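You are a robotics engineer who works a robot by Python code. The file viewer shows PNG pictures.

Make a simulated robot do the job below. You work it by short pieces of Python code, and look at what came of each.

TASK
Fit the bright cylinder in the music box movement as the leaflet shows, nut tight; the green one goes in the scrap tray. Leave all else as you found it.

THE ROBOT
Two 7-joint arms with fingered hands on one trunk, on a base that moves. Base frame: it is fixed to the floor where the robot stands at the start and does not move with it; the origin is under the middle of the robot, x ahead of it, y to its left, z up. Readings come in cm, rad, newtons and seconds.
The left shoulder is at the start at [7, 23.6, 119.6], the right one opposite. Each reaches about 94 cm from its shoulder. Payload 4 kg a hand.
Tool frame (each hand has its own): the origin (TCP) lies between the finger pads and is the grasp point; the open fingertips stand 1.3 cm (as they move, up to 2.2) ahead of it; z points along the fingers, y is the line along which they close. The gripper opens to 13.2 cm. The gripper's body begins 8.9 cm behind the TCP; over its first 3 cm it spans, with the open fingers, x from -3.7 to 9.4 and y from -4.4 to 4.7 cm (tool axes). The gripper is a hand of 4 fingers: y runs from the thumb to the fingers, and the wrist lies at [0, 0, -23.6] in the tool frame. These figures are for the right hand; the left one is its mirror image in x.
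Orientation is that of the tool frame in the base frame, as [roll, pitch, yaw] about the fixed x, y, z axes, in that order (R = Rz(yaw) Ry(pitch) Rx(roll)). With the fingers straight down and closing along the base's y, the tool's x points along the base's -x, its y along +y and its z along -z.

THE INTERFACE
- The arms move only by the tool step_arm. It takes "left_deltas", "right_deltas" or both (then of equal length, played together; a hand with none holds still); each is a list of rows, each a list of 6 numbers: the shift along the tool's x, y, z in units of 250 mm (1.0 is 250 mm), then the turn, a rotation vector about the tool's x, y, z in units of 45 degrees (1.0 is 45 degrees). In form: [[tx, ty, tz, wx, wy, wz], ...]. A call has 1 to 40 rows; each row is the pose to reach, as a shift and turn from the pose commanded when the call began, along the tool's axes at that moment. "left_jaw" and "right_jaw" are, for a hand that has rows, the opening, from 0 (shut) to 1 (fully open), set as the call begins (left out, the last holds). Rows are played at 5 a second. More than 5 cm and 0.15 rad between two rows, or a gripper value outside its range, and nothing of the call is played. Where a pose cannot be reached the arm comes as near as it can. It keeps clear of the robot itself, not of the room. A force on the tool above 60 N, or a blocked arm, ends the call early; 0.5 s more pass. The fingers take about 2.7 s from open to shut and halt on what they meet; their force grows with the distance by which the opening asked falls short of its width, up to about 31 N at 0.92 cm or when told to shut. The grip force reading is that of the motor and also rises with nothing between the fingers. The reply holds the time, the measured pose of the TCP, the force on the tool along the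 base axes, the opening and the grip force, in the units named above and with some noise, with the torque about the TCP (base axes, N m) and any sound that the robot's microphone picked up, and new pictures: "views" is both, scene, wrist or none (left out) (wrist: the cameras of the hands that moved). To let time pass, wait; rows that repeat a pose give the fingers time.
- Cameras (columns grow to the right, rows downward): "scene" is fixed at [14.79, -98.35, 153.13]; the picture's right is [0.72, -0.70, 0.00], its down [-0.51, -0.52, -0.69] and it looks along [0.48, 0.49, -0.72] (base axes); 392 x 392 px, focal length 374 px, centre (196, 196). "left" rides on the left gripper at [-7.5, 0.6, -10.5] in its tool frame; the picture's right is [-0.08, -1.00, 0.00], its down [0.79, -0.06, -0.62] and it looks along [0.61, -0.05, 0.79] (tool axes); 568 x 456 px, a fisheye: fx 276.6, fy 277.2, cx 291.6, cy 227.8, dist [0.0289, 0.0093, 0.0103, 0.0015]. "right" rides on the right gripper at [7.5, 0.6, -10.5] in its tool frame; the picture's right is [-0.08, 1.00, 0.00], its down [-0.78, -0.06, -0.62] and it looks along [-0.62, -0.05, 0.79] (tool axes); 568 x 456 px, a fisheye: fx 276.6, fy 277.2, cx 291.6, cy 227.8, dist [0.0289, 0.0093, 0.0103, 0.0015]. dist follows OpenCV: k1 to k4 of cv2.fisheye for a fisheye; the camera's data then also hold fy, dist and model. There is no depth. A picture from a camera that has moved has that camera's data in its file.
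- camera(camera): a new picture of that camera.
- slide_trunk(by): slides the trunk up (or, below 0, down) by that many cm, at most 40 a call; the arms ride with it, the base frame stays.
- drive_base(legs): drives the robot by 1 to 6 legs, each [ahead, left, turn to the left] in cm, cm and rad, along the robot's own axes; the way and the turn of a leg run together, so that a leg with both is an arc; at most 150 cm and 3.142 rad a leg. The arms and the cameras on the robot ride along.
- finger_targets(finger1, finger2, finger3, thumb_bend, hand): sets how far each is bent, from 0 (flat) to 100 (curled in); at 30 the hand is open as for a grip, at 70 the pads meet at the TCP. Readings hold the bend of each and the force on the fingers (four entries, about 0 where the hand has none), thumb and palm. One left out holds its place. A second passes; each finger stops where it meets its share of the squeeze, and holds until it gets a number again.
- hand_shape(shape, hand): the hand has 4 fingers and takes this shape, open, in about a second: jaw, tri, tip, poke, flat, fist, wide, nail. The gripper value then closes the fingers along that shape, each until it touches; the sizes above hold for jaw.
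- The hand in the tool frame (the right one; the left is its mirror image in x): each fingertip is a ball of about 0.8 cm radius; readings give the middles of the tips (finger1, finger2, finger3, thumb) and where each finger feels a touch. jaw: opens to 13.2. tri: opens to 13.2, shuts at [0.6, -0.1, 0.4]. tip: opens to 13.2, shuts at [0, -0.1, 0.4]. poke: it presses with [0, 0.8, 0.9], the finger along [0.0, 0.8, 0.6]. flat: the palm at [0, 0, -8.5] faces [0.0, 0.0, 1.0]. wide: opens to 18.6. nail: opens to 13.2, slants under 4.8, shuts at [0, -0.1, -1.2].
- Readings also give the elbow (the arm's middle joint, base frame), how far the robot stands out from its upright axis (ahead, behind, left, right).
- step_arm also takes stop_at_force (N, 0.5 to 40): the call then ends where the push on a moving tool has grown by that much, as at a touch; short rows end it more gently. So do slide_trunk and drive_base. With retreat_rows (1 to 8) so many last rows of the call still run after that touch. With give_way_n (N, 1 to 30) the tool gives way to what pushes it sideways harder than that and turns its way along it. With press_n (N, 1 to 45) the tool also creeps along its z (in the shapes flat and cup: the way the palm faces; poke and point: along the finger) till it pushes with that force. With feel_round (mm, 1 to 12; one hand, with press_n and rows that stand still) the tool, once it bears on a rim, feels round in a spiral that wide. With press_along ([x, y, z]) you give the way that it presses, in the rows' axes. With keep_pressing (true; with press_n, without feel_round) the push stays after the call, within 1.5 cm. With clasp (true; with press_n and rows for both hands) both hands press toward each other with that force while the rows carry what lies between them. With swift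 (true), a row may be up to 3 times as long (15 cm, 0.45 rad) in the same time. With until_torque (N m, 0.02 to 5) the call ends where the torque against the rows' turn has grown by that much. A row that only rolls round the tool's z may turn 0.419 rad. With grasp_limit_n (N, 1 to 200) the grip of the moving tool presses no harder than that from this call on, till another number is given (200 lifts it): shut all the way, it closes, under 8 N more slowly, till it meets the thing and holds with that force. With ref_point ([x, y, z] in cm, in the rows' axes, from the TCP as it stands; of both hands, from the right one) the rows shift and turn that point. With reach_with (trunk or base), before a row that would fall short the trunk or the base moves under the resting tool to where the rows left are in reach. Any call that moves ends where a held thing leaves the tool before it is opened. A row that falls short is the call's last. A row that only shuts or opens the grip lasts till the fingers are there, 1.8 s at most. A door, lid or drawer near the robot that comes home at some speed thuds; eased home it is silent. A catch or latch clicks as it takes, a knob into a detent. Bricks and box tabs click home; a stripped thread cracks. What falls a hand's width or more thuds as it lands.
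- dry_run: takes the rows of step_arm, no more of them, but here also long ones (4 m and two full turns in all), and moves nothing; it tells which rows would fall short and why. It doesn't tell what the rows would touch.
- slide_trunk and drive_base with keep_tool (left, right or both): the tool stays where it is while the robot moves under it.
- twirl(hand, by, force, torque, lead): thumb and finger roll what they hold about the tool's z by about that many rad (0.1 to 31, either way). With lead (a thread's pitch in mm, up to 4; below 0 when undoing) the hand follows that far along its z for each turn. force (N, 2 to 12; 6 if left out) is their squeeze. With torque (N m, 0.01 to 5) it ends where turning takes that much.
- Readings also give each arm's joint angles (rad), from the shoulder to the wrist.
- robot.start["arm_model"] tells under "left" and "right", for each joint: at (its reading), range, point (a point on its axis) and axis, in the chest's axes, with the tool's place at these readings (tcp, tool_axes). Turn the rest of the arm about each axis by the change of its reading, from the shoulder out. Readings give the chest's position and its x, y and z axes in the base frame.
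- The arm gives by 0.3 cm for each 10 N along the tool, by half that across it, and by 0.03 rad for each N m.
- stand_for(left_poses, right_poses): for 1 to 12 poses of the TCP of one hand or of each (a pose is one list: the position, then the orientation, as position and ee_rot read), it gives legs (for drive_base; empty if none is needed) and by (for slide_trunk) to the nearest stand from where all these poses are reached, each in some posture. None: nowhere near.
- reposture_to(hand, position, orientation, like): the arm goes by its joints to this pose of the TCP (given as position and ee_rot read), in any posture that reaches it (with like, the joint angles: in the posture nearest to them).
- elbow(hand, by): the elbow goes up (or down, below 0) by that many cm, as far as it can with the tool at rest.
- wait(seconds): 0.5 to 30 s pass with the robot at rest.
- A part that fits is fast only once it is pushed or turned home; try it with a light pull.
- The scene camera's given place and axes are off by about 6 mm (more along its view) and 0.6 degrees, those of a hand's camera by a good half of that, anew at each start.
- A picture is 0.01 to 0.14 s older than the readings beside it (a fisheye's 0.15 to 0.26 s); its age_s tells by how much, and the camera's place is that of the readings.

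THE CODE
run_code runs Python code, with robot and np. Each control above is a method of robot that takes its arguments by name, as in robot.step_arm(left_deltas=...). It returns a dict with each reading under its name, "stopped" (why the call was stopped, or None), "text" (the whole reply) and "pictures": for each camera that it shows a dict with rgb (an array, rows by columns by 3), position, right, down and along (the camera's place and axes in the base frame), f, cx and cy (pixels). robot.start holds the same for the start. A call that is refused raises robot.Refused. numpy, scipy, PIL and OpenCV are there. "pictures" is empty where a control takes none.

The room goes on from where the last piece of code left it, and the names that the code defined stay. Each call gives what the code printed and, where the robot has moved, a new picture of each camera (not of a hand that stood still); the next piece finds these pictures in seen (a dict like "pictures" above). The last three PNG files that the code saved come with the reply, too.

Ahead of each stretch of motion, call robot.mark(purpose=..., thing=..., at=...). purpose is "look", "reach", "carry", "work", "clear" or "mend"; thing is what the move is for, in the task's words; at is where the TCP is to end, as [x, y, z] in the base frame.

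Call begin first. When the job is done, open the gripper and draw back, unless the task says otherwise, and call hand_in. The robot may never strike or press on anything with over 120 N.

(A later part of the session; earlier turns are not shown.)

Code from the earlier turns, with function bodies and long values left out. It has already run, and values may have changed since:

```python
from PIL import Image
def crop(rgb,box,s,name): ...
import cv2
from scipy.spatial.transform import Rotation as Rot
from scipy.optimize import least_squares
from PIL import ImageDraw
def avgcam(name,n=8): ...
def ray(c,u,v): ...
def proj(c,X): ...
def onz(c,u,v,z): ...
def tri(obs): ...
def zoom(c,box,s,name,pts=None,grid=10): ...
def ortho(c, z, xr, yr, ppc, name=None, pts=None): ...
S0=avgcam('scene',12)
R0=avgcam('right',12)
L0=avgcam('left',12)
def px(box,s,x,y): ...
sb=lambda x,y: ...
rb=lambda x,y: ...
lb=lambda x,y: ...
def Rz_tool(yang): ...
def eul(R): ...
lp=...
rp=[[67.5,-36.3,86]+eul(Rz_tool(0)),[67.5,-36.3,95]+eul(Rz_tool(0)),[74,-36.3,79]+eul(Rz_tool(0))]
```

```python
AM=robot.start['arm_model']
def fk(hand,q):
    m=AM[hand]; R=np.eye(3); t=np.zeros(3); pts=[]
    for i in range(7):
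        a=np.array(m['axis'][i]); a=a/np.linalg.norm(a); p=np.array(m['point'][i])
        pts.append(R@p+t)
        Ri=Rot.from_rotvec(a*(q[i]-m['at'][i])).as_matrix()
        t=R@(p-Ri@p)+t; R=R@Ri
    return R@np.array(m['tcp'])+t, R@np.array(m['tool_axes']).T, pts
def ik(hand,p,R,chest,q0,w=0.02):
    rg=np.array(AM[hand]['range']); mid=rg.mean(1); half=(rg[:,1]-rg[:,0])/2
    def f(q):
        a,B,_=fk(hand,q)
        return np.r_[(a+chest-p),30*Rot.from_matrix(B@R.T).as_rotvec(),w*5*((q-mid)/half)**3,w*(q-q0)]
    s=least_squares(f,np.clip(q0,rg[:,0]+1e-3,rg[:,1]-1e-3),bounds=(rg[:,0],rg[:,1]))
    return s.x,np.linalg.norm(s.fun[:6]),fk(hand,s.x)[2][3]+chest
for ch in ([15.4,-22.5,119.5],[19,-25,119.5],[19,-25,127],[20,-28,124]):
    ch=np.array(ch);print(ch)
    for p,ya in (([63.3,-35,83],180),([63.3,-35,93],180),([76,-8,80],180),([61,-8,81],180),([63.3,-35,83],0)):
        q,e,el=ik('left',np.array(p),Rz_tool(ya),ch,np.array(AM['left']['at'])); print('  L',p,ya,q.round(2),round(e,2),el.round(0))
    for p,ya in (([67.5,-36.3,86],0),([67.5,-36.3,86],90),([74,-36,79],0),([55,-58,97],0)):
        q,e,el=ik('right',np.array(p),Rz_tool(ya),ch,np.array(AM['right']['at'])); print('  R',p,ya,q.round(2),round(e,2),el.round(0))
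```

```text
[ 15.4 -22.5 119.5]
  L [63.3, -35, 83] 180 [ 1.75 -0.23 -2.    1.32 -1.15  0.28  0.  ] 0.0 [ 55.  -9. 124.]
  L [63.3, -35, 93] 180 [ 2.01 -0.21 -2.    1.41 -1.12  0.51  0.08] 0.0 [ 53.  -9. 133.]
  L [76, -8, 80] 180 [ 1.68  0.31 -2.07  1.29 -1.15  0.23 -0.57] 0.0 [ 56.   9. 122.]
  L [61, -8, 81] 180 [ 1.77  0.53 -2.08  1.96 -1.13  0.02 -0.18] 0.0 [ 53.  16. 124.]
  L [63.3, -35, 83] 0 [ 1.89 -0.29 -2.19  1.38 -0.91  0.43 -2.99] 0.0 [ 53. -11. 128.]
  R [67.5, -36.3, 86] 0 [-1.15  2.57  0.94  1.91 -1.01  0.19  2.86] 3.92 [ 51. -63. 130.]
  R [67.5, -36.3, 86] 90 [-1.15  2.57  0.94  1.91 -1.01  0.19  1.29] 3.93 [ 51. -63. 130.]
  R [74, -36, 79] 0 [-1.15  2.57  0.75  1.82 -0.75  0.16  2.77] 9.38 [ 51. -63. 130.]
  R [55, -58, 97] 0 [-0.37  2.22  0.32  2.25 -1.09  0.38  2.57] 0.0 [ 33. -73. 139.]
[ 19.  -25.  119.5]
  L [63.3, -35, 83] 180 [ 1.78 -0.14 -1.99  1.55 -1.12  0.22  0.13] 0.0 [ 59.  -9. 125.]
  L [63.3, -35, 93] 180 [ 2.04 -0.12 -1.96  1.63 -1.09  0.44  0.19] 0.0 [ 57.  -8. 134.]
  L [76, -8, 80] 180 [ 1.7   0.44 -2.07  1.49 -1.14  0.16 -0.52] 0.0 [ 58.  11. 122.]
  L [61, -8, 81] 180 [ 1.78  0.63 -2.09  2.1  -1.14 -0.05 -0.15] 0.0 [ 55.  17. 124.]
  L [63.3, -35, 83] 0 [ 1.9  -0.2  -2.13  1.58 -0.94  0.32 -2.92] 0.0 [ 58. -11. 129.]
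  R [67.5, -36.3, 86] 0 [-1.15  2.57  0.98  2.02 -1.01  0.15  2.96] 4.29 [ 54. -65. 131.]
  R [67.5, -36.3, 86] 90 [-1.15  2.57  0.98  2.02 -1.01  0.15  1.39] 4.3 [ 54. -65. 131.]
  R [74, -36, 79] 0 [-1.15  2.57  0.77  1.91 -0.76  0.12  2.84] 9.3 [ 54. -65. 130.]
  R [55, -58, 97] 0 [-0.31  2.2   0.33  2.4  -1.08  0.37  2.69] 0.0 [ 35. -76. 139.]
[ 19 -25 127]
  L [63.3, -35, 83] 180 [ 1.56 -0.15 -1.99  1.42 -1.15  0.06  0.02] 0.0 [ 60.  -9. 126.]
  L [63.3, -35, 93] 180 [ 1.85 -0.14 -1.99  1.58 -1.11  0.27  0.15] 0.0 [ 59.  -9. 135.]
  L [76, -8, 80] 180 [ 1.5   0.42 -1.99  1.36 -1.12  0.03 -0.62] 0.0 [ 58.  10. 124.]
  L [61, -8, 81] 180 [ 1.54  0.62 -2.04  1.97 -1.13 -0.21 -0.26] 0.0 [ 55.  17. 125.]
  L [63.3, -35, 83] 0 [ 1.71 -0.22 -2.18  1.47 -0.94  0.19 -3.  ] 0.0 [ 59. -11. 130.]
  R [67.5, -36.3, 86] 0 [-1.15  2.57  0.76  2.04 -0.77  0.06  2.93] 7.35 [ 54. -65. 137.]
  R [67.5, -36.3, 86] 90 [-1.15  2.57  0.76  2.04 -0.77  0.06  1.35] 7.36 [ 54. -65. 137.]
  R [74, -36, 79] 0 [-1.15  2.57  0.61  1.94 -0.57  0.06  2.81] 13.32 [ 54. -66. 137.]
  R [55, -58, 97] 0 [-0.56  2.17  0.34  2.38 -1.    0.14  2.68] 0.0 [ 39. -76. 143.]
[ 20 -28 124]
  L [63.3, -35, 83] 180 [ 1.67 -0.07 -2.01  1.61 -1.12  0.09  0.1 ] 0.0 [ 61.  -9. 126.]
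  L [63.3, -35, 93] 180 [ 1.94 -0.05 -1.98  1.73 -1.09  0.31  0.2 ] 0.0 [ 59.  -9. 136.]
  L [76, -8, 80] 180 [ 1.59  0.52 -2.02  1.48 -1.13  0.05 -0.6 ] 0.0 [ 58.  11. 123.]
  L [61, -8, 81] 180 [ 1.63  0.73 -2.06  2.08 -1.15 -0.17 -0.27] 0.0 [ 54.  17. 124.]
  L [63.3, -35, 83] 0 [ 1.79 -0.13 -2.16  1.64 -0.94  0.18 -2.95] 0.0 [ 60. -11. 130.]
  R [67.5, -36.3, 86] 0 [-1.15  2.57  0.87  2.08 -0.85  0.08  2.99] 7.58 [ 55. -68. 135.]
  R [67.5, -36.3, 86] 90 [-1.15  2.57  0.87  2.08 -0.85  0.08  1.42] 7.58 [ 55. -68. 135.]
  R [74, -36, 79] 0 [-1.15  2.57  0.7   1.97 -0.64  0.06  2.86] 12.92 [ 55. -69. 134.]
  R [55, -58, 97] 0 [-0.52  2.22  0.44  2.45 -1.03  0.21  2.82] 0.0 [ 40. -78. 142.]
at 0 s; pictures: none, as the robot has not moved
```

```python
last=dict(robot.start)
def pose(hand,r=None):
    r=r or last
    return np.array(r[hand+'_position'],float), Rot.from_euler('xyz',r[hand+'_ee_rot']).as_matrix()
def rowsfor(p0,R0,poses):
    out=[]
    for p,R in poses:
        out.append(np.r_[R0.T@(np.array(p)-p0)/25.,Rot.from_matrix(R0.T@R).as_rotvec()/(np.pi/4)].tolist())
    return out
p0,Rr=pose('right')
for tgt,ya in (([50.5,-18,86],0),([50.5,-18,86],180),([48,-25,86],0)):
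    print(robot.dry_run(right_deltas=rowsfor(p0,Rr,[(np.array(tgt)+[0,0,10],Rz_tool(ya)),(tgt,Rz_tool(ya))]))['text'])
# leaflet corners
print('leaflet BL',onz(S0,208,214,77),'BR',onz(S0,351,316,77))
for z in (96,98,100,102,104): print(z,onz(S0,251.5,106.5,z))
ch=np.array([0.38,-0.07,119.54])
q0=np.array(robot.start['right_joint angles'])
for tp,ya in (([38,-30,100],0),([40,-28,100],0),([40,-28,100],180)):
  q,e,el=ik('right',np.array(tp),Rz_tool(ya),ch,np.array([1.8,.6,2,1.9,-1.1,.2,1.5 if ya==0 else -1]));print(q,e,el)
  for s in np.linspace(0,1,6):
    a,B,pts=fk('right',q0+(q-q0)*s); print('   ',(a+ch).round(0),B[:,2].round(2),(pts[3]+ch).round(0))
ch=np.array([19,-25,119.5])
for p,ya in (([67.5,-36.3,86],0),([67.5,-36.3,86],180),([55,-58,97],0)):
    q,e,el=ik('right',np.array(p),Rz_tool(ya),ch,np.array([1.8,.6,2,1.9,-1.1,.2,1.5 if ya==0 else -1])); print('  R',p,ya,q.round(2),round(e,2),el.round(0))
```

```text
right hand would fall short: row 2 (row 2: joint 1, 2 at its end (1 is at the shoulder); short by 2.2 cm and 0.0 rad; another posture of the arm reaches the last pose; with reach_with the robot looks for a place from which the rows are in reach)
right fingertips at the last pose, as now bent (base frame): [[57.8, -15.6, 85.7], [57.8, -17.9, 85.7], [57.8, -20.2, 85.7], [42.9, -17.9, 85.8]]
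right hand would fall short: row 2 (row 2: joint 1, 2 at its end (1 is at the shoulder); short by 2.2 cm and 0.0 rad; another posture of the arm reaches the last pose; with reach_with the robot looks for a place from which the rows are in reach)
right fingertips at the last pose, as now bent (base frame): [[43.0, -20.2, 85.7], [43.0, -17.9, 85.7], [43.0, -15.6, 85.7], [57.9, -17.9, 85.8]]
every row is in reach
right fingertips at the last pose, as now bent (base frame): [[55.2, -22.6, 85.7], [55.2, -24.9, 85.7], [55.2, -27.2, 85.7], [40.3, -24.9, 85.8]]
leaflet BL [ 63.204 -53.408  77.   ] BR [ 64.489 -95.294  77.   ]
96 [ 87.482 -45.698  96.   ]
98 [ 84.937 -47.541  98.   ]
100 [ 82.393 -49.385 100.   ]
102 [ 79.848 -51.228 102.   ]
104 [ 77.303 -53.071 104.   ]
[ 2.744 -0.373  2.566  2.383  0.606  0.51   3.002] 0.4238535840791002 [ 22.094 -12.328 149.05 ]
    [ 41. -46.  99.] [ 0.01 -0.   -1.  ] [ 14. -52. 138.]
    [ 47. -27. 142.] [ 0.73  0.66 -0.16] [  8. -58. 125.]
    [ -0. -34. 163.] [-0.12  0.69  0.72] [ 18. -56. 114.]
    [-24. -53. 123.] [-0.97  0.22  0.09] [ 33. -47. 120.]
    [ 10. -53.  92.] [-0.59 -0.04 -0.8 ] [ 36. -31. 137.]
    [ 38. -30. 100.] [ 0.  0. -1.] [ 22. -12. 149.]
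[ 2.723 -0.379  2.566  2.356  0.65   0.496  3.002] 2.325643520356379 [ 22.684 -12.131 148.664]
    [ 41. -46.  99.] [ 0.01 -0.   -1.  ] [ 14. -52. 138.]
    [ 47. -27. 142.] [ 0.73  0.66 -0.15] [  8. -58. 125.]
    [ -1. -35. 163.] [-0.13  0.67  0.73] [ 18. -56. 114.]
    [-24. -55. 122.] [-0.98  0.2   0.07] [ 33. -47. 119.]
    [ 11. -53.  91.] [-0.57 -0.05 -0.82] [ 36. -31. 137.]
    [ 39. -29. 100.] [ 0.02  0.03 -1.  ] [ 23. -12. 149.]
[ 2.696 -0.401  2.566  2.311  0.69   0.529 -0.042] 1.052280799944799 [ 23.352 -11.385 147.988]
    [ 41. -46.  99.] [ 0.01 -0.   -1.  ] [ 14. -52. 138.]
    [ 48. -27. 142.] [ 0.73  0.67 -0.14] [  8. -58. 125.]
    [ -0. -36. 163.] [-0.14  0.66  0.73] [ 18. -56. 114.]
    [-23. -56. 122.] [-0.98  0.18  0.07] [ 33. -46. 119.]
    [ 13. -54.  91.] [-0.57 -0.06 -0.82] [ 37. -30. 136.]
    [ 40. -29. 100.] [-0.    0.03 -1.  ] [ 23. -11. 148.]
  R [67.5, -36.3, 86] 0 [ 2.2  -0.4   2.57  2.17  0.97  0.01  3.  ] 14.57 [ 54. -36. 137.]
  R [67.5, -36.3, 86] 180 [ 2.07 -0.4   2.57  1.66  1.03  0.43  0.49] 10.38 [ 55. -36. 133.]
  R [55, -58, 97] 0 [ 2.66 -0.29  2.52  2.41  0.55  0.41  2.9 ] 0.0 [ 43. -40. 148.]
at 0 s; pictures: scene
```

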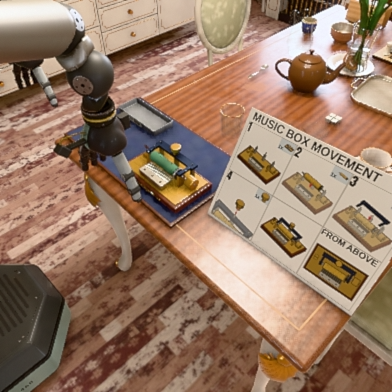

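```python
ch=np.array([0.38,-0.07,119.54])
for tp,ya in (([38,-30,100],0),([40,-30,98],180),([41,-32,98],0)):
  q,e,el=ik('right',np.array(tp),Rz_tool(ya),ch,np.array([1.8,.6,-2,1.9,-1.1,.2,0.]));print(q,e,el)
  for s in np.linspace(0,1,6):
    a,B,pts=fk('right',q0+(q-q0)*s); print('   ',(a+ch).round(0),B[:,2].round(2),(pts[3]+ch).round(0))
for ch in ([17.4,-24,119.5],[17.4,-18,119.5],[20,-16,119.5],[20,-16,114]):
  ch=np.array(ch);print(ch)
  for p,ya in (([67.5,-36.3,84],0),([67.5,-36.3,84],180),([55,-58,97],0)):
    q,e,el=ik('right',np.array(p),Rz_tool(ya),ch,np.array([1.8,.6,-2,1.9,-1.1,.2,0.])); print('  R',p,ya,q.round(2),round(e,2),el.round(0))
    q,e,el=ik('right',np.array(p),Rz_tool(ya),ch,q0); print('  R0',p,ya,q.round(2),round(e,2),el.round(0))
  for p,ya in (([63.3,-35,83],180),([67.5,-36.3,86],180),([67.5,-36.3,86],90),([77,-8,80],180),([74,-28,80],120)):
    q,e,el=ik('left',np.array(p),Rz_tool(ya),ch,np.array(AM['left']['at'])); print('  L',p,ya,q.round(2),round(e,2),el.round(0))
```

```text
[ 2.487  1.061 -2.233  2.346 -1.408  0.412  2.746] 0.0009746338117839761 [ 20.125 -52.514 133.716]
    [ 41. -46.  99.] [ 0.01 -0.   -1.  ] [ 14. -52. 138.]
    [ 37. -46.  97.] [ 0.08  0.2  -0.98] [  6. -56. 131.]
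    [ 37. -38.  94.] [ 0.08  0.41 -0.91] [  6. -58. 123.]
    [ 38. -29.  94.] [ 0.    0.48 -0.88] [ 13. -58. 120.]
    [ 38. -25.  96.] [-0.06  0.33 -0.94] [ 19. -56. 124.]
    [ 38. -30. 100.] [-0.  0. -1.] [ 20. -53. 134.]
[ 2.407  1.029 -2.245  2.284 -1.367  0.351 -0.422] 0.0006489392646582281 [ 21.82  -51.912 133.257]
    [ 41. -46.  99.] [ 0.01 -0.   -1.  ] [ 14. -52. 138.]
    [ 37. -46.  96.] [ 0.08  0.19 -0.98] [  6. -56. 131.]
    [ 37. -38.  93.] [ 0.08  0.4  -0.91] [  7. -58. 123.]
    [ 39. -29.  93.] [ 0.    0.48 -0.88] [ 13. -58. 119.]
    [ 39. -25.  94.] [-0.06  0.33 -0.94] [ 20. -55. 123.]
    [ 40. -30.  98.] [-0.  0. -1.] [ 22. -52. 133.]
[ 2.408  1.061 -2.261  2.228 -1.397  0.341  2.63 ] 0.0007382689534093705 [ 21.21  -52.553 132.533]
    [ 41. -46.  99.] [ 0.01 -0.   -1.  ] [ 14. -52. 138.]
    [ 37. -47.  96.] [ 0.08  0.18 -0.98] [  6. -56. 131.]
    [ 37. -40.  93.] [ 0.09  0.39 -0.92] [  6. -58. 123.]
    [ 39. -31.  92.] [ 0.01  0.46 -0.89] [ 13. -58. 119.]
    [ 40. -27.  94.] [-0.05  0.32 -0.95] [ 19. -56. 123.]
    [ 41. -32.  98.] [-0.  0. -1.] [ 21. -53. 133.]
[ 17.4 -24.  119.5]
  R [67.5, -36.3, 84] 0 [ 1.78  0.46 -2.01  1.8  -1.2   0.11  2.89] 0.0 [ 56. -60. 125.]
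  R0 [67.5, -36.3, 84] 0 [-1.15  2.57  0.9   1.98 -0.94  0.14  2.92] 4.84 [ 53. -64. 130.]
  R [67.5, -36.3, 84] 180 [ 1.85  0.43 -2.1   1.81 -1.11  0.15 -0.22] 0.0 [ 56. -59. 127.]
  R0 [67.5, -36.3, 84] 180 [-1.15  2.57  0.91  1.98 -0.94  0.14 -0.23] 4.85 [ 53. -64. 130.]
  R [55, -58, 97] 0 [ 2.44  1.19 -2.27  2.31 -1.47  0.3   2.6 ] 0.0 [ 35. -79. 130.]
  R0 [55, -58, 97] 0 [-0.33  2.21  0.33  2.33 -1.08  0.37  2.64] 0.0 [ 34. -75. 139.]
  L [63.3, -35, 83] 180 [ 1.77 -0.17 -2.    1.46 -1.14  0.25  0.07] 0.0 [ 57.  -9. 125.]
  L [67.5, -36.3, 86] 180 [ 1.82 -0.24 -2.02  1.27 -1.15  0.38 -0.04] 0.0 [ 56. -11. 126.]
  L [67.5, -36.3, 86] 90 [ 1.83 -0.24 -2.04  1.27 -1.13  0.39 -1.6 ] 0.0 [ 56. -11. 127.]
  L [77, -8, 80] 180 [ 1.69  0.37 -2.07  1.36 -1.14  0.2  -0.57] 0.0 [ 57.  10. 122.]
  L [74, -28, 80] 120 [ 1.66 -0.09 -2.06  1.15 -1.15  0.29 -1.35] 0.0 [ 58.  -6. 121.]
[ 17.4 -18.  119.5]
  R [67.5, -36.3, 84] 0 [ 1.8   0.61 -2.04  1.84 -1.2   0.1   2.78] 0.0 [ 54. -59. 125.]
  R0 [67.5, -36.3, 84] 0 [-1.15  2.57  0.85  1.92 -0.97  0.17  2.84] 1.42 [ 53. -58. 130.]
  R [67.5, -36.3, 84] 180 [ 1.85  0.59 -2.11  1.85 -1.14  0.13 -0.34] 0.0 [ 54. -58. 127.]
  R0 [67.5, -36.3, 84] 180 [-1.15  2.57  0.85  1.92 -0.97  0.17 -0.3 ] 1.42 [ 53. -58. 130.]
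  R [55, -58, 97] 0 [ 2.67  1.24 -2.57  2.21 -1.47  0.29  2.39] 0.72 [ 32. -74. 130.]
  R0 [55, -58, 97] 0 [-0.18  2.18  0.09  2.25 -1.08  0.39  2.43] 0.0 [ 31. -70. 139.]
  L [63.3, -35, 83] 180 [ 1.73 -0.35 -1.98  1.22 -1.18  0.3   0.03] 0.0 [ 55.  -9. 123.]
  L [67.5, -36.3, 86] 180 [ 1.59 -0.4  -1.71  0.86 -1.47  0.11 -0.31] 0.26 [ 55. -11. 120.]
  L [67.5, -36.3, 86] 90 [ 1.59 -0.4  -1.71  0.86 -1.47  0.11 -1.88] 0.26 [ 55. -11. 120.]
  L [77, -8, 80] 180 [ 1.68  0.23 -2.07  1.29 -1.14  0.23 -0.49] 0.0 [ 58.  11. 122.]
  L [74, -28, 80] 120 [ 1.63 -0.28 -2.09  0.91 -1.17  0.37 -1.37] 0.0 [ 57.  -7. 120.]
[ 20.  -16.  119.5]
  R [67.5, -36.3, 84] 0 [ 1.82  0.69 -2.05  1.95 -1.21  0.06  2.79] 0.0 [ 55. -59. 125.]
  R0 [67.5, -36.3, 84] 0 [-1.14  2.55  0.81  1.98 -0.98  0.15  2.86] 0.0 [ 55. -57. 130.]
  R [67.5, -36.3, 84] 180 [ 1.86  0.67 -2.12  1.96 -1.15  0.08 -0.33] 0.0 [ 55. -59. 126.]
  R0 [67.5, -36.3, 84] 180 [-1.12  2.57  0.78  1.98 -0.95  0.16 -0.27] 0.0 [ 55. -56. 131.]
  R [55, -58, 97] 0 [ 2.65  1.24 -2.57  2.22 -1.47  0.27  2.4 ] 3.71 [ 35. -72. 130.]
  R0 [55, -58, 97] 0 [-0.02  2.17 -0.08  2.29 -1.08  0.38  2.36] 0.0 [ 30. -68. 139.]
  L [63.3, -35, 83] 180 [ 1.73 -0.4  -1.97  1.23 -1.18  0.29  0.09] 0.0 [ 57.  -8. 123.]
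  L [67.5, -36.3, 86] 180 [ 1.58 -0.4  -1.68  0.95 -1.47  0.07 -0.21] 0.83 [ 57.  -9. 120.]
  L [67.5, -36.3, 86] 90 [ 1.58 -0.4  -1.68  0.95 -1.47  0.07 -1.78] 0.83 [ 57.  -9. 120.]
  L [77, -8, 80] 180 [ 1.69  0.23 -2.07  1.4  -1.13  0.2  -0.39] 0.0 [ 61.  13. 122.]
  L [74, -28, 80] 120 [ 1.64 -0.3  -2.06  0.98 -1.18  0.33 -1.29] 0.0 [ 59.  -5. 120.]
[ 20 -16 114]
  R [67.5, -36.3, 84] 0 [ 1.98  0.69 -2.09  2.   -1.22  0.19  2.83] 0.0 [ 53. -59. 124.]
  R0 [67.5, -36.3, 84] 0 [-1.01  2.53  0.84  2.02 -1.04  0.25  2.88] 0.0 [ 53. -57. 128.]
  R [67.5, -36.3, 84] 180 [ 2.02  0.67 -2.15  2.   -1.17  0.21 -0.3 ] 0.0 [ 53. -59. 125.]
  R0 [67.5, -36.3, 84] 180 [-0.98  2.55  0.8   2.02 -1.    0.26 -0.25] 0.0 [ 53. -57. 129.]
  R [55, -58, 97] 0 [ 2.77  1.12 -2.57  2.22 -1.47  0.42  2.45] 5.28 [ 35. -70. 129.]
  R0 [55, -58, 97] 0 [ 0.08  2.25 -0.05  2.27 -1.14  0.54  2.34] 0.0 [ 28. -67. 136.]
  L [63.3, -35, 83] 180 [ 1.9  -0.39 -1.96  1.3  -1.15  0.43  0.15] 0.0 [ 56.  -8. 123.]
  L [67.5, -36.3, 86] 180 [ 1.74 -0.4  -1.71  1.   -1.47  0.24 -0.17] 0.75 [ 57.  -9. 119.]
  L [67.5, -36.3, 86] 90 [ 1.74 -0.4  -1.71  1.   -1.47  0.24 -1.74] 0.75 [ 57.  -9. 119.]
  L [77, -8, 80] 180 [ 1.83  0.23 -2.1   1.47 -1.13  0.3  -0.34] 0.0 [ 60.  13. 122.]
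  L [74, -28, 80] 120 [ 1.78 -0.28 -2.08  1.08 -1.16  0.44 -1.22] 0.0 [ 59.  -5. 120.]
at 0 s; pictures: none, as the robot has not moved
```

```python
VIEWS={}
def readings(n=1):
    return last
def snap(key,name,n=6):
    c=avgcam(name,n); c['name']=name; VIEWS[key]=c; return c
for k,c,nm in (('S0',S0,'scene'),('R0',R0,'right'),('L0',L0,'left')):
    c['name']=nm; VIEWS[k]=c
robot.mark(purpose='reach',thing='thumb nut of the music box movement',at=[66.5,-24.7,95.7])
last=robot.drive_base(legs=[[18,-24.5,0]])
print(last['text'])
```

```text
time_s: 2.5
left_position: [66.77, -25.11, 95.56]
left_ee_rot: [3.138, -0.003, 3.137]
left_ft_force: [0.1, 0.3, 0.2]
left_moment: [0.02, 0.02, -0.01]
left_grip_width: 13.16
left_grasp_force: 0.1
left_shape: jaw
left_bend: [30.0, 30.0, 30.0, 30.0]
left_finger forces: [0.1, 0.0, 0.0, 0.0, 0.0, 0.0]
left_fingertips: [[-2.34, 7.4, 0.52], [-0.01, 7.37, 0.5], [2.32, 7.42, 0.52], [-0.09, -7.55, 0.41]]
left_joint angles: [1.862, 0.197, -1.702, 1.702, -1.461, 0.274, -1.641]
left_elbow: [58.88, 2.71, 129.18]
right_position: [59.26, -70.72, 98.1]
right_ee_rot: [3.137, -0.003, 3.138]
right_ft_force: [-0.5, -0.2, -0.3]
right_moment: [0.03, -0.01, 0.02]
right_grip_width: 13.19
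right_grasp_force: 0.1
right_shape: jaw
right_bend: [30.0, 30.0, 30.0, 30.0]
right_finger forces: [0.0, 0.0, 0.1, 0.0, 0.0, 0.0]
right_fingertips: [[2.3, 7.47, 0.55], [0.08, 7.36, 0.49], [-2.3, 7.31, 0.5], [-0.01, -7.58, 0.48]]
right_joint angles: [-0.194, 2.159, 0.072, 2.039, -1.155, 0.44, 0.642]
right_elbow: [31.82, -76.68, 137.93]
trunk travel left (down, up): [-67.5, 26.5]
robot x, y, heading: [18.14, -24.37, -0.0]
stands out: [58.6, 28.8, 32.9, 61.0]
chest position: [18.62, -24.82, 119.53]
chest axes: [[1.0, -0.0055, -0.0037], [0.0055, 1.0, 0.0024], [0.0037, -0.0024, 1.0]]
at 3 s; pictures: scene, right, left
```

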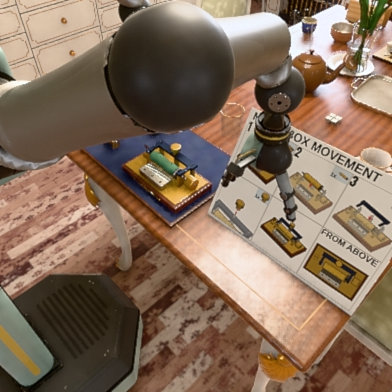

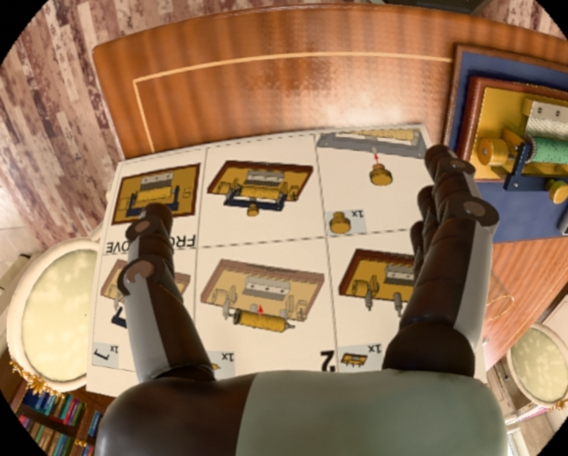

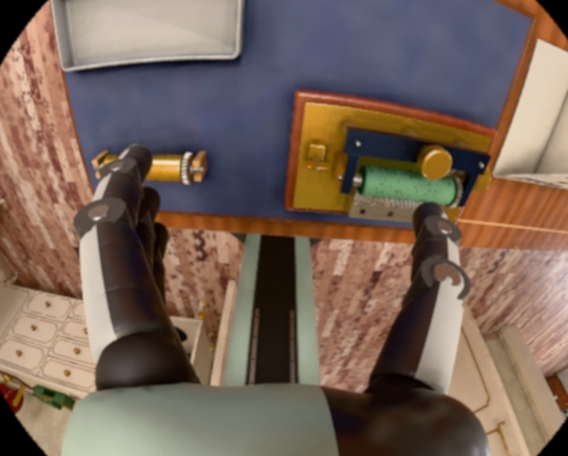

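```python
L1=snap('L1','left',10);R1=snap('R1','right',10);S1=snap('S1','scene',4)
zoom(L1,(280,80,500,235),6,'a.png')
zoom(R1,(440,30,568,250),5,'b.png')
im=Image.fromarray(R1['rgb'].astype(np.uint8)).crop((90,120,440,380)).rotate(180).resize((1400,1040),Image.BICUBIC); im.save('c.png')
print(L1['position'],R1['position'])
```

```text
[ 74.2  -24.53 106.11] [ 51.98 -70.03 108.62]
at 3 s; pictures: a.png, b.png, c.png
```

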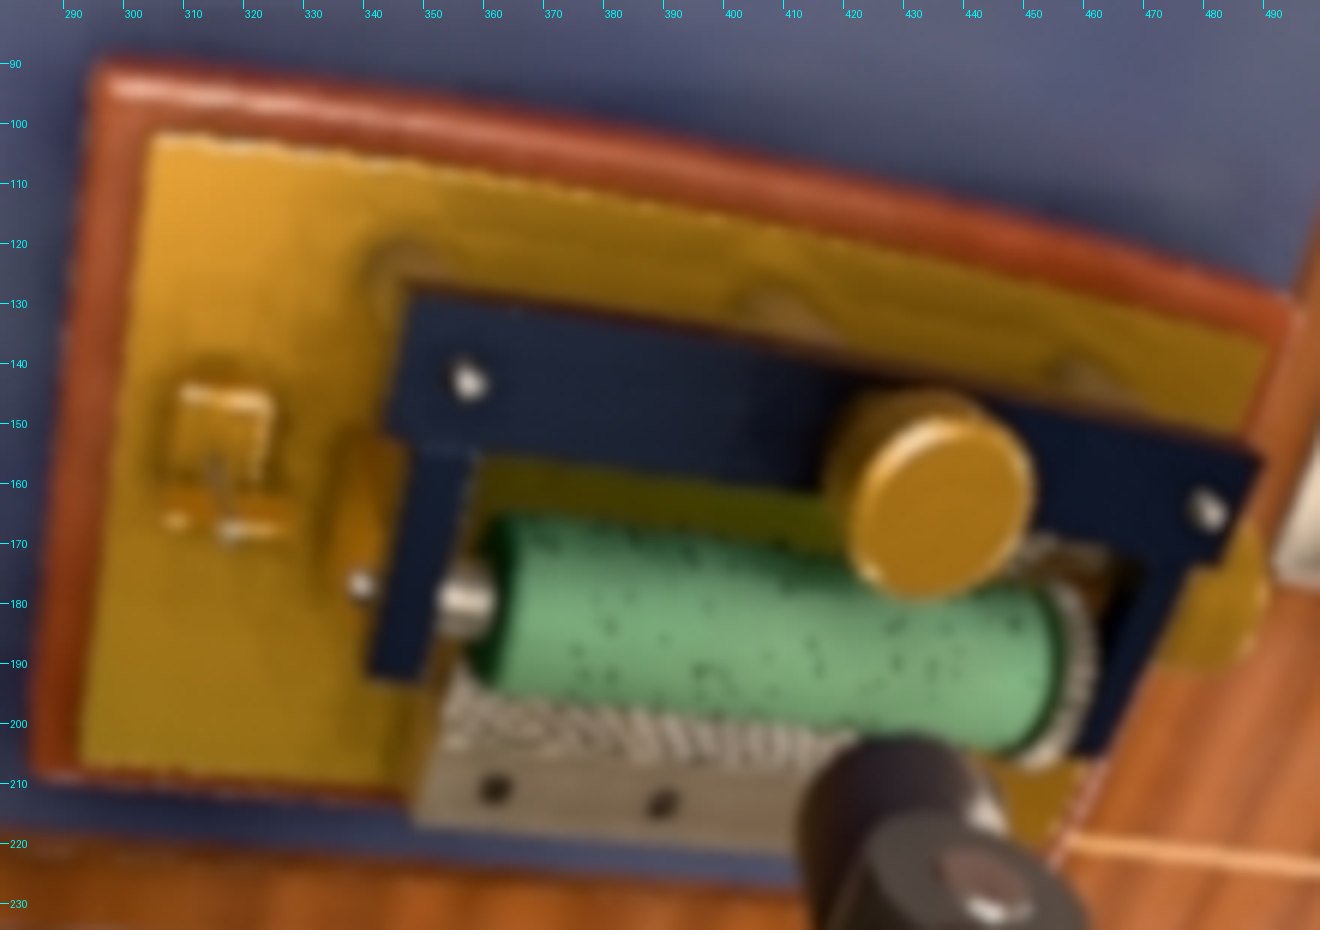

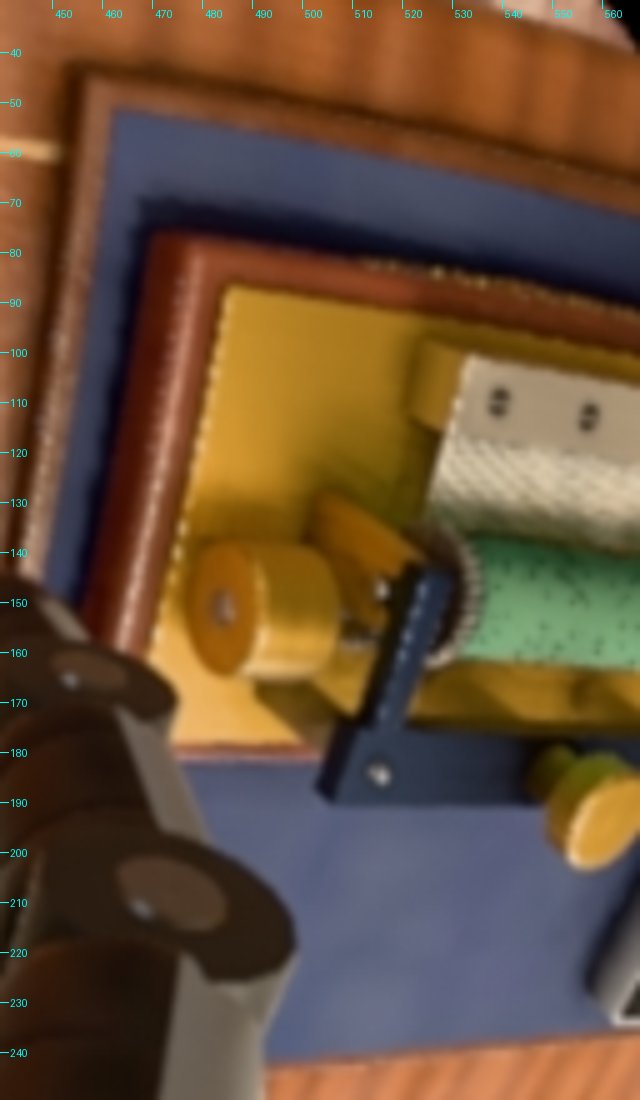

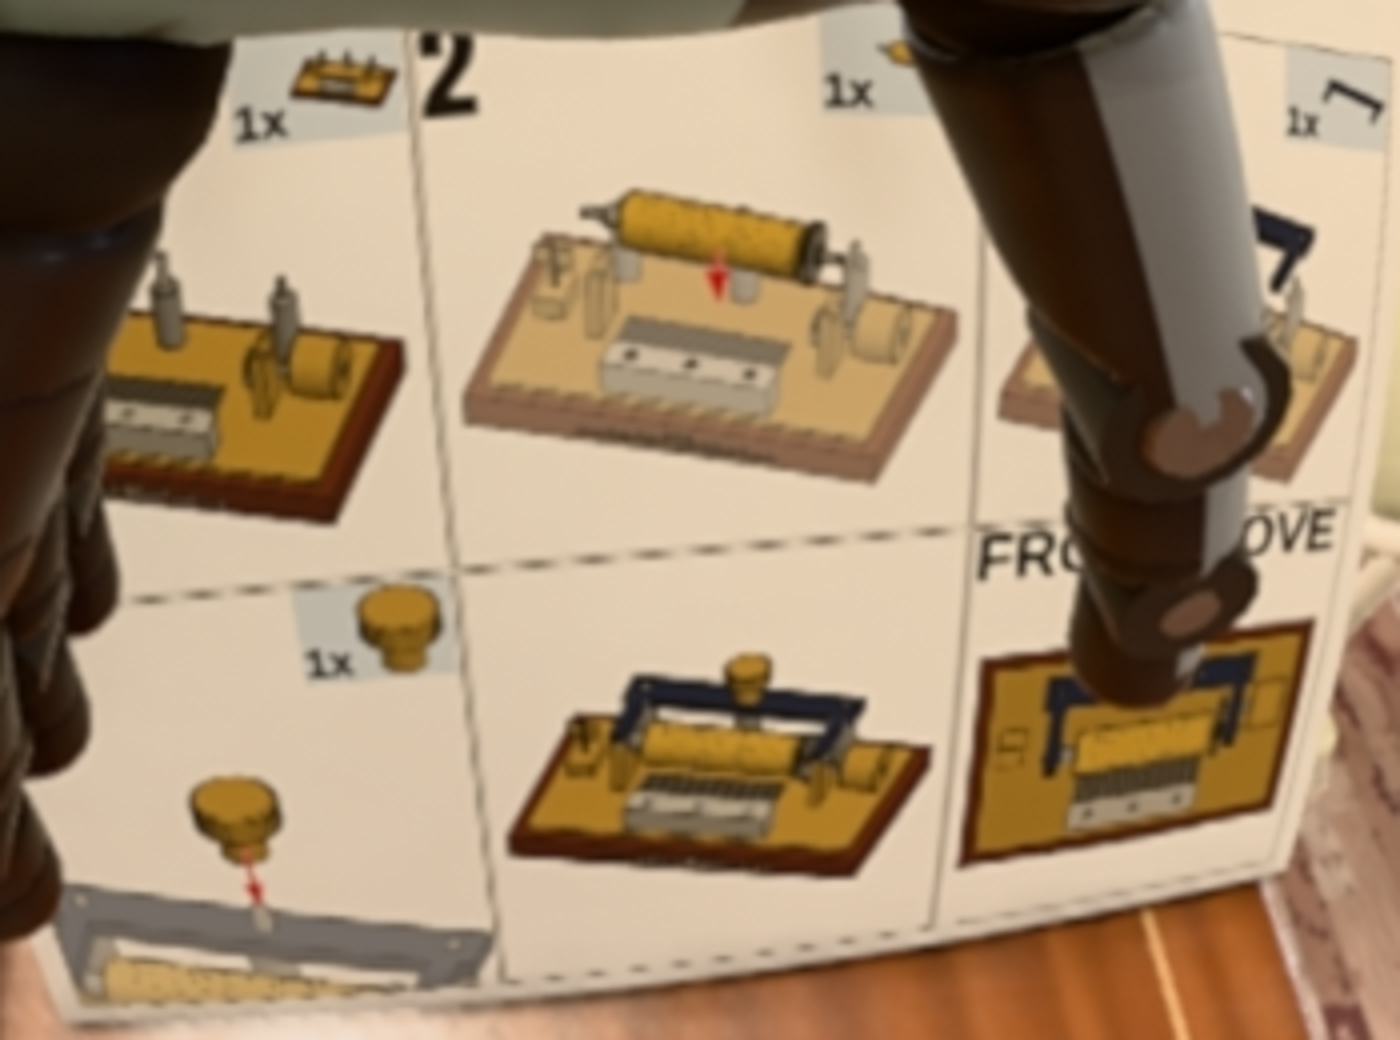

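```python
OBS={}  # (view,feat)->(u,v)
def add(view,box,s,**f):
    for k,(x,y) in f.items(): OBS[(view,k)]=px(box,s,x,y)
add('S0',(110,125),10,nut=(660,215),pinR=(825,392),pinL=(508,168),s1=(502,570),s2=(424,505),s3=(348,443),pFR=(655,800),mFR=(607,978),cR=(512,615),cL=(298,442))
add('R0',(260,180),7,nut=(760,906),pinR=(428,840),pinL=(1035,790),s1=(590,415),s2=(767,406),s3=(937,397),pFR=(186,305),mFR=(62,86),cR=(520,376),cL=(1005,354),bBR=(382,862))
add('L1',(280,80),6,nut=(939,508),pinR=(1208,511),pinL=(469,381),s3=(495,790),s2=(663,804),pBL=(152,133),pFL=(80,762),pBR=(1270,345),cL=(412,825),bBL=(410,290),bBR=(1265,460))
add('R1',(440,30),5,pinR=(379,774),s1=(500,402),s2=(590,417),pFR=(226,287),mFR=(113,108),cR=(468,354),bBR=(333,805))
add('L0',(240,0),4,pFL=(1140,367),mFL=(108,265))
def corr(c,prm):
    # prm: 3 translation (cam axes, cm), 3 rotvec (cam axes)
    B=np.stack([c['right'],c['down'],c['along']],1)
    U,_,Vt=np.linalg.svd(B);B=U@Vt
    q=dict(c); q['position']=c['position']+B@prm[:3]; B2=B@Rot.from_rotvec(prm[3:]).as_matrix()
    q['right'],q['down'],q['along']=B2.T; return q
CAL={'scene':np.zeros(6),'left':np.zeros(6),'right':np.zeros(6)}
PV={}
def V(key):
    c=corr(VIEWS[key],CAL[VIEWS[key]['name']])
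    return corr(c,PV[key]) if key in PV else c
def BA(extra=None,verbose=True):
    global F
    from collections import Counter
    cnt=Counter(k for _,k in OBS); feats=[k for k in cnt if cnt[k]>=2]
    vs=sorted({v for v,k in OBS if k in feats and VIEWS[v]['name']!='scene'})
    X0=np.array([tri([(V(v),)+tuple(OBS[(v,k)]) for v,kk in OBS if kk==k])[0] for k in feats])
    names=['scene','left','right']
    def unpack(x):
        cal={n:x[6*i:6*i+6] for i,n in enumerate(names)}
        pv={v:x[18+6*i:24+6*i] for i,v in enumerate(vs)}
        X=dict(zip(feats,x[18+6*len(vs):].reshape(-1,3))); return cal,pv,X
    items=[(v,k) for v,k in OBS if k in feats]
    def f(x):
        cal,pv,X=unpack(x); cams={}
        for v in {v for v,_ in items}:
            c=corr(VIEWS[v],cal[VIEWS[v]['name']]); cams[v]=corr(c,pv[v]) if v in pv else c
        r=[(proj(cams[v],X[k])-OBS[(v,k)])/0.5 for v,k in items]
        r.append(cal['scene']/np.r_[.6,.6,1.,.011,.011,.011])
        for n in names[1:]: r.append(cal[n]/np.r_[.3,.3,.4,.006,.006,.006])
        for v in vs: r.append(pv[v]/np.r_[.04,.04,.04,.0012,.0012,.0012])
        if extra: r.append(extra(cal,X))
        return np.concatenate(r)
    x0=np.r_[np.concatenate([CAL[n] for n in names]),np.zeros(6*len(vs)),X0.ravel()]
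    s=least_squares(f,x0,loss='soft_l1',f_scale=2.,x_scale='jac')
    cal,pv,X=unpack(s.x); CAL.update(cal); PV.clear(); PV.update(pv); F=X
    sd=np.sqrt(np.diag(np.linalg.pinv(s.jac.T@s.jac))); _,_,SD=unpack(sd)
    if verbose:
        for n in names: print(n,cal[n][:3],np.degrees(cal[n][3:]))
        for k in feats: print(k,X[k].round(2),SD[k].round(2))
        res=s.fun[:2*len(items)].reshape(-1,2)*.5
        print('rms',np.sqrt((res**2).mean()),[(it,r.round(1).tolist()) for it,r in zip(items,res) if np.hypot(*r)>1.0])
BA()
```

```text
scene [-0.002  0.428 -0.308] [-0.906  0.002  0.287]
left [-0.115 -0.186 -0.221] [0.249 0.149 0.133]
right [-0.074 -0.069 -0.254] [-0.112 -0.275  0.078]
nut [ 66.72 -37.1   86.37] [0.27 0.24 0.3 ]
pinR [ 66.59 -43.76  84.11] [0.27 0.25 0.3 ]
pinL [ 66.8  -30.51  84.13] [0.28 0.25 0.32]
s1 [ 57.76 -40.33  81.1 ] [0.29 0.25 0.31]
s2 [ 57.85 -36.89  81.1 ] [0.28 0.25 0.3 ]
s3 [ 57.9  -33.46  81.11] [0.28 0.25 0.31]
pFR [ 56.21 -47.91  78.91] [0.28 0.26 0.3 ]
mFR [ 52.51 -50.06  76.44] [0.29 0.26 0.31]
cR [ 56.76 -41.7   80.99] [0.28 0.25 0.3 ]
cL [ 56.97 -32.12  81.02] [0.28 0.25 0.31]
bBR [ 67.6  -44.74  83.87] [0.28 0.25 0.3 ]
pFL [ 56.71 -25.79  79.26] [0.3  0.26 0.31]
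rms 0.1749104440534502 []
at 3 s; pictures: none, as the robot has not moved
```

```python
from scipy.spatial.transform import Slerp
from scipy.interpolate import PchipInterpolator
def path(hand,wps,R1=None,v=3.0,w=0.125,n=None,rot_span=(0,1),ease=True,blend=2.0):
    p0,R0=pose(hand); R1=R0 if R1 is None else R1
    pts=np.array([p0]+[np.array(q,float) for q in wps])
    # dense polyline with rounded corners
    D=[pts[0]]
    for i in range(1,len(pts)-1):
        a,b,c=pts[i-1],pts[i],pts[i+1]
        la,lc=np.linalg.norm(b-a),np.linalg.norm(c-b); r=min(blend,la*.49,lc*.49)
        s0=b+(a-b)/la*r; s1=b+(c-b)/lc*r
        for t in np.linspace(0,1,12): D.append((1-t)**2*s0+2*t*(1-t)*b+t*t*s1)
    D.append(pts[-1]); D=np.array(D)
    L=np.r_[0,np.cumsum(np.linalg.norm(np.diff(D,axis=0),axis=1))]
    rv=Rot.from_matrix(R0.T@R1).as_rotvec(); ang=np.linalg.norm(rv)
    pk=1.3 if ease else 1.
    if n is None: n=int(np.ceil(max(pk*L[-1]/v,pk*ang/w/(rot_span[1]-rot_span[0]),2)))
    t=np.arange(1,n+1)/n
    s=t-0.3*np.sin(2*np.pi*t)/(2*np.pi) if ease else t
    out=[]
    for si in s:
        p=np.array([np.interp(si*L[-1],L,D[:,k]) for k in range(3)]) if L[-1]>1e-6 else p0
        f=np.clip((si-rot_span[0])/(rot_span[1]-rot_span[0]),0,1)
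        out.append((p,R0@Rot.from_rotvec(rv*f).as_matrix()))
    return rowsfor(p0,R0,out)
def show(hand,r=None):
    r=r or last
    print('t',r['time_s'],'stopped',r['stopped'])
    for k in ['position','ee_rot','ft_force','moment','grip_width','grasp_force','finger forces','fingertips','joint angles']:
        print(' ',hand,k,r.get(hand+'_'+k))
def go(hand,wps,R1=None,jaw=None,kw=None,quiet=False,**k):
    global last
    rows=path(hand,wps,R1,**k); a={hand+'_deltas':rows}
    if jaw is not None: a[hand+'_jaw']=jaw
    if kw: a.update(kw)
    r=robot.step_arm(**a); last={**last,**r}
    if not quiet: print(r['text'])
    return r
RW=Rz_tool(180)
robot.mark(purpose='reach',thing='thumb nut',at=[66.72,-37.1,85.9])
r=robot.hand_shape(shape='tip',hand='left'); last={**last,**r}; show('left')
print(robot.dry_run(left_deltas=path('left',[[66.72,-37.1,91.5]],RW))['text'])
```

```text
t 3.4 stopped None
  left position [66.68, -24.99, 95.66]
  left ee_rot [3.14, -0.002, 3.137]
  left ft_force [-0.1, -0.1, 0.5]
  left moment [0.01, 0.01, -0.03]
  left grip_width 13.17
  left grasp_force 0.0
  left finger forces [0.0, 0.0, 0.1, 0.0, 0.0, 0.0]
  left fingertips [[-2.27, 10.15, -0.95], [-0.01, 7.37, 0.5], [2.27, 10.14, -0.96], [0.06, -7.65, 0.29]]
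  left joint angles [1.862, 0.199, -1.702, 1.703, -1.461, 0.272, -1.641]
every row is in reach
left fingertips at the last pose, as now bent (base frame): [[56.5, -34.6, 92.6], [59.2, -36.9, 91.1], [56.5, -39.2, 92.6], [74.2, -37.0, 91.2]]
at 3 s; pictures: scene
```

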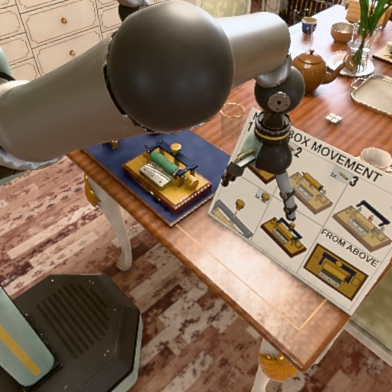

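```python
r=go('left',[[66.72,-37.1,91.3]],RW,jaw=0.33,quiet=True); show('left')
L2=snap('L2','left',10)
zoom(L2,(150,40,450,330),4,'a.png',pts=None)
```

```text
t 8.0 stopped None
  left position [66.69, -37.09, 91.46]
  left ee_rot [3.139, 0.001, -1.57]
  left ft_force [0.5, 0.3, 0.2]
  left moment [-0.01, 0.01, 0.05]
  left grip_width 4.36
  left grasp_force 0.0
  left finger forces [0.0, 0.0, 0.0, 0.1, 0.0, 0.0]
  left fingertips [[-2.24, 9.87, -0.91], [0.08, 2.97, 0.56], [2.25, 9.88, -0.98], [-0.03, -3.11, 0.29]]
  left joint angles [1.89, -0.171, -1.888, 1.391, -1.255, 0.375, 0.007]
at 8 s; pictures: scene, left, a.png
```

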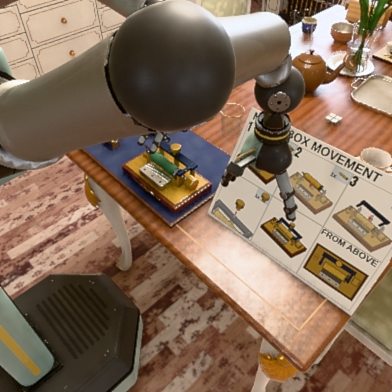

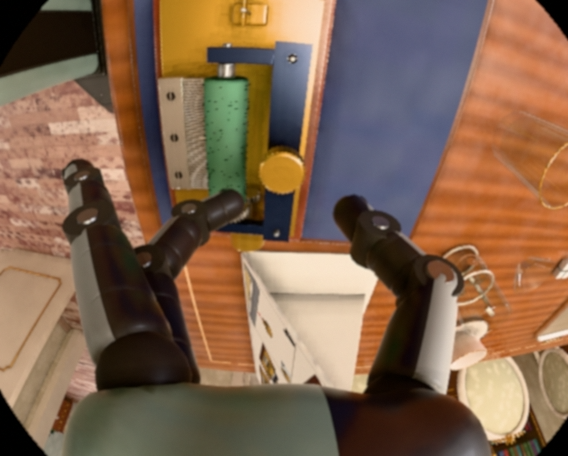

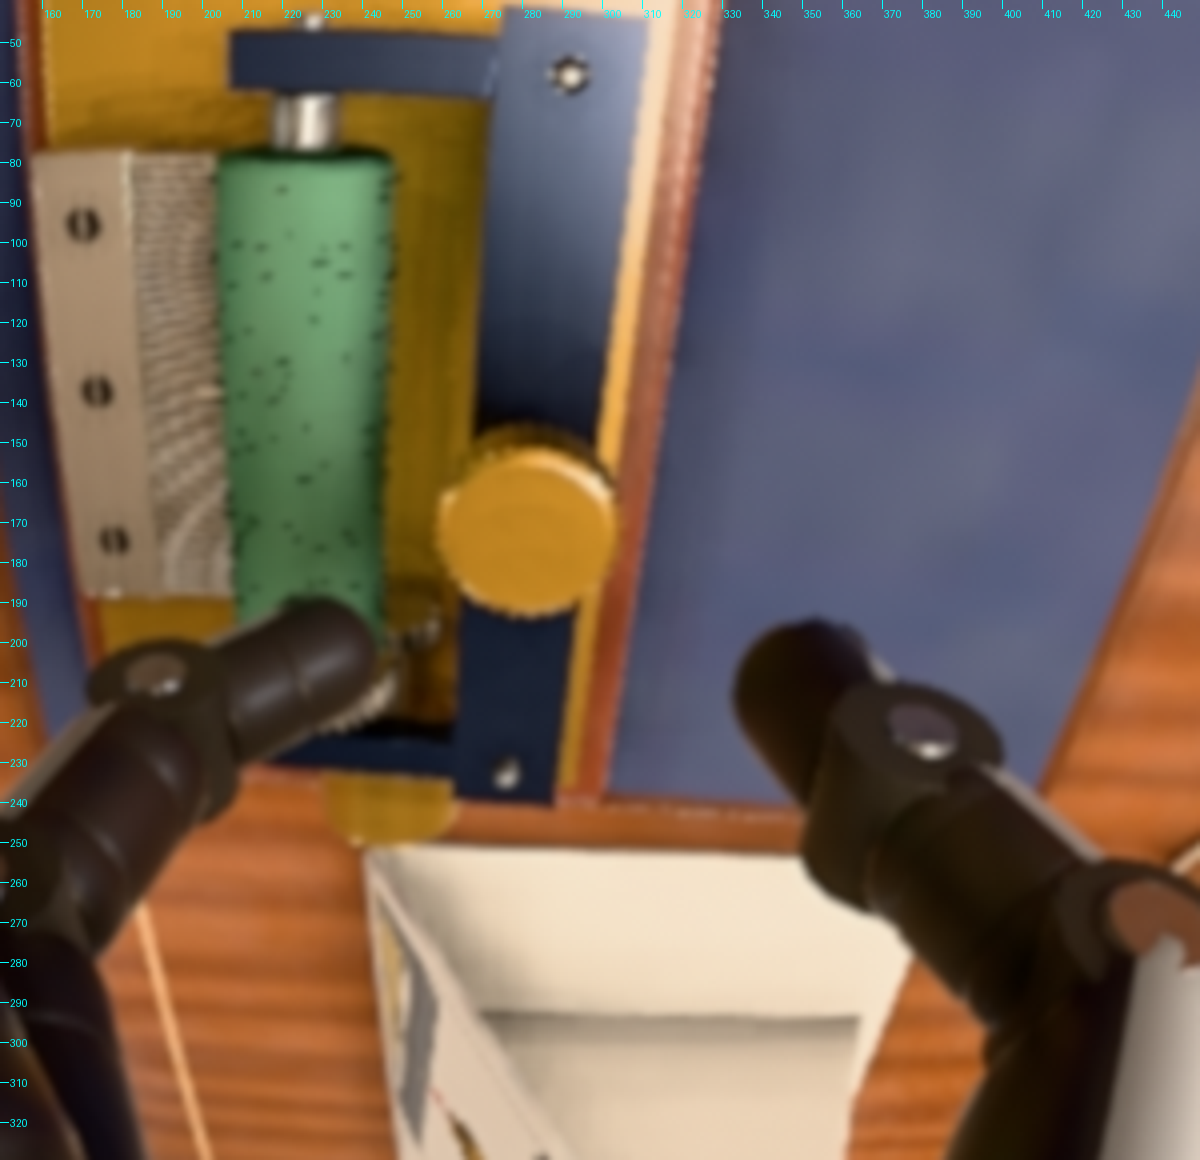

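```python
add('L2',(150,40),4,nut=(527,531),pinL=(570,76),pinR=(507,775),s3=(84,225),s2=(97,391),s1=(115,541),cR=(83,598),cL=(30,152),bBR=(557,808))
BA()
tp,Rt=pose('left')
tips=[tp+Rt@np.array(t) for t in last['left_fingertips']]
def circ(c,r,n=24,ax='z'):
    a=np.linspace(0,2*np.pi,n,endpoint=False)
    if ax=='z': return np.array(c)+r*np.stack([np.cos(a),np.sin(a),0*a],1)
    return np.array(c)+r*np.stack([np.cos(a),0*a,np.sin(a)],1)
def ball(cam,c,r,n=16):
    d=c-cam['position']; d/=np.linalg.norm(d); a=np.cross(d,[1,0,0.]);a/=np.linalg.norm(a);b=np.cross(d,a)
    return [c+r*(np.cos(t)*a+np.sin(t)*b) for t in np.linspace(0,2*np.pi,n,endpoint=False)]
pts=list(circ(F['nut'],1.3))+list(circ(F['nut']-[0,0,1.],1.3))
for t in (tips[1],tips[3]): pts+=ball(V('L2'),t,0.8)
zoom(V('L2'),(200,130,380,250),7,'a.png',pts=pts)
zoom(V('L2'),(150,0,340,110),7,'b.png')
ortho(V('L2'),83.9,(55,72),(-48,-25),50,'c.png')
```

```text
scene [-0.044  0.506 -0.403] [-0.995 -0.1    0.3  ]
left [-0.022  0.037  0.078] [-0.012  0.261  0.287]
right [-0.221 -0.239 -0.553] [ 0.03  -0.315 -0.017]
nut [ 66.24 -37.25  86.42] [0.08 0.08 0.29]
pinR [ 66.13 -43.89  84.18] [0.09 0.09 0.29]
pinL [ 66.39 -30.67  84.19] [0.07 0.06 0.31]
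s1 [ 57.33 -40.49  81.18] [0.1  0.09 0.29]
s2 [ 57.4  -37.05  81.2 ] [0.09 0.08 0.29]
s3 [ 57.48 -33.65  81.19] [0.09 0.08 0.3 ]
pFR [ 55.78 -48.07  79.02] [0.12 0.11 0.3 ]
mFR [ 52.08 -50.22  76.57] [0.13 0.12 0.3 ]
cR [ 56.31 -41.93  81.15] [0.1  0.09 0.29]
cL [ 56.5  -32.24  81.12] [0.1  0.08 0.3 ]
bBR [ 67.17 -44.88  83.95] [0.09 0.09 0.29]
pFL [ 56.23 -25.99  79.26] [0.11 0.1  0.31]
rms 0.22448561227813235 []
at 8 s; pictures: a.png, b.png, c.png
```

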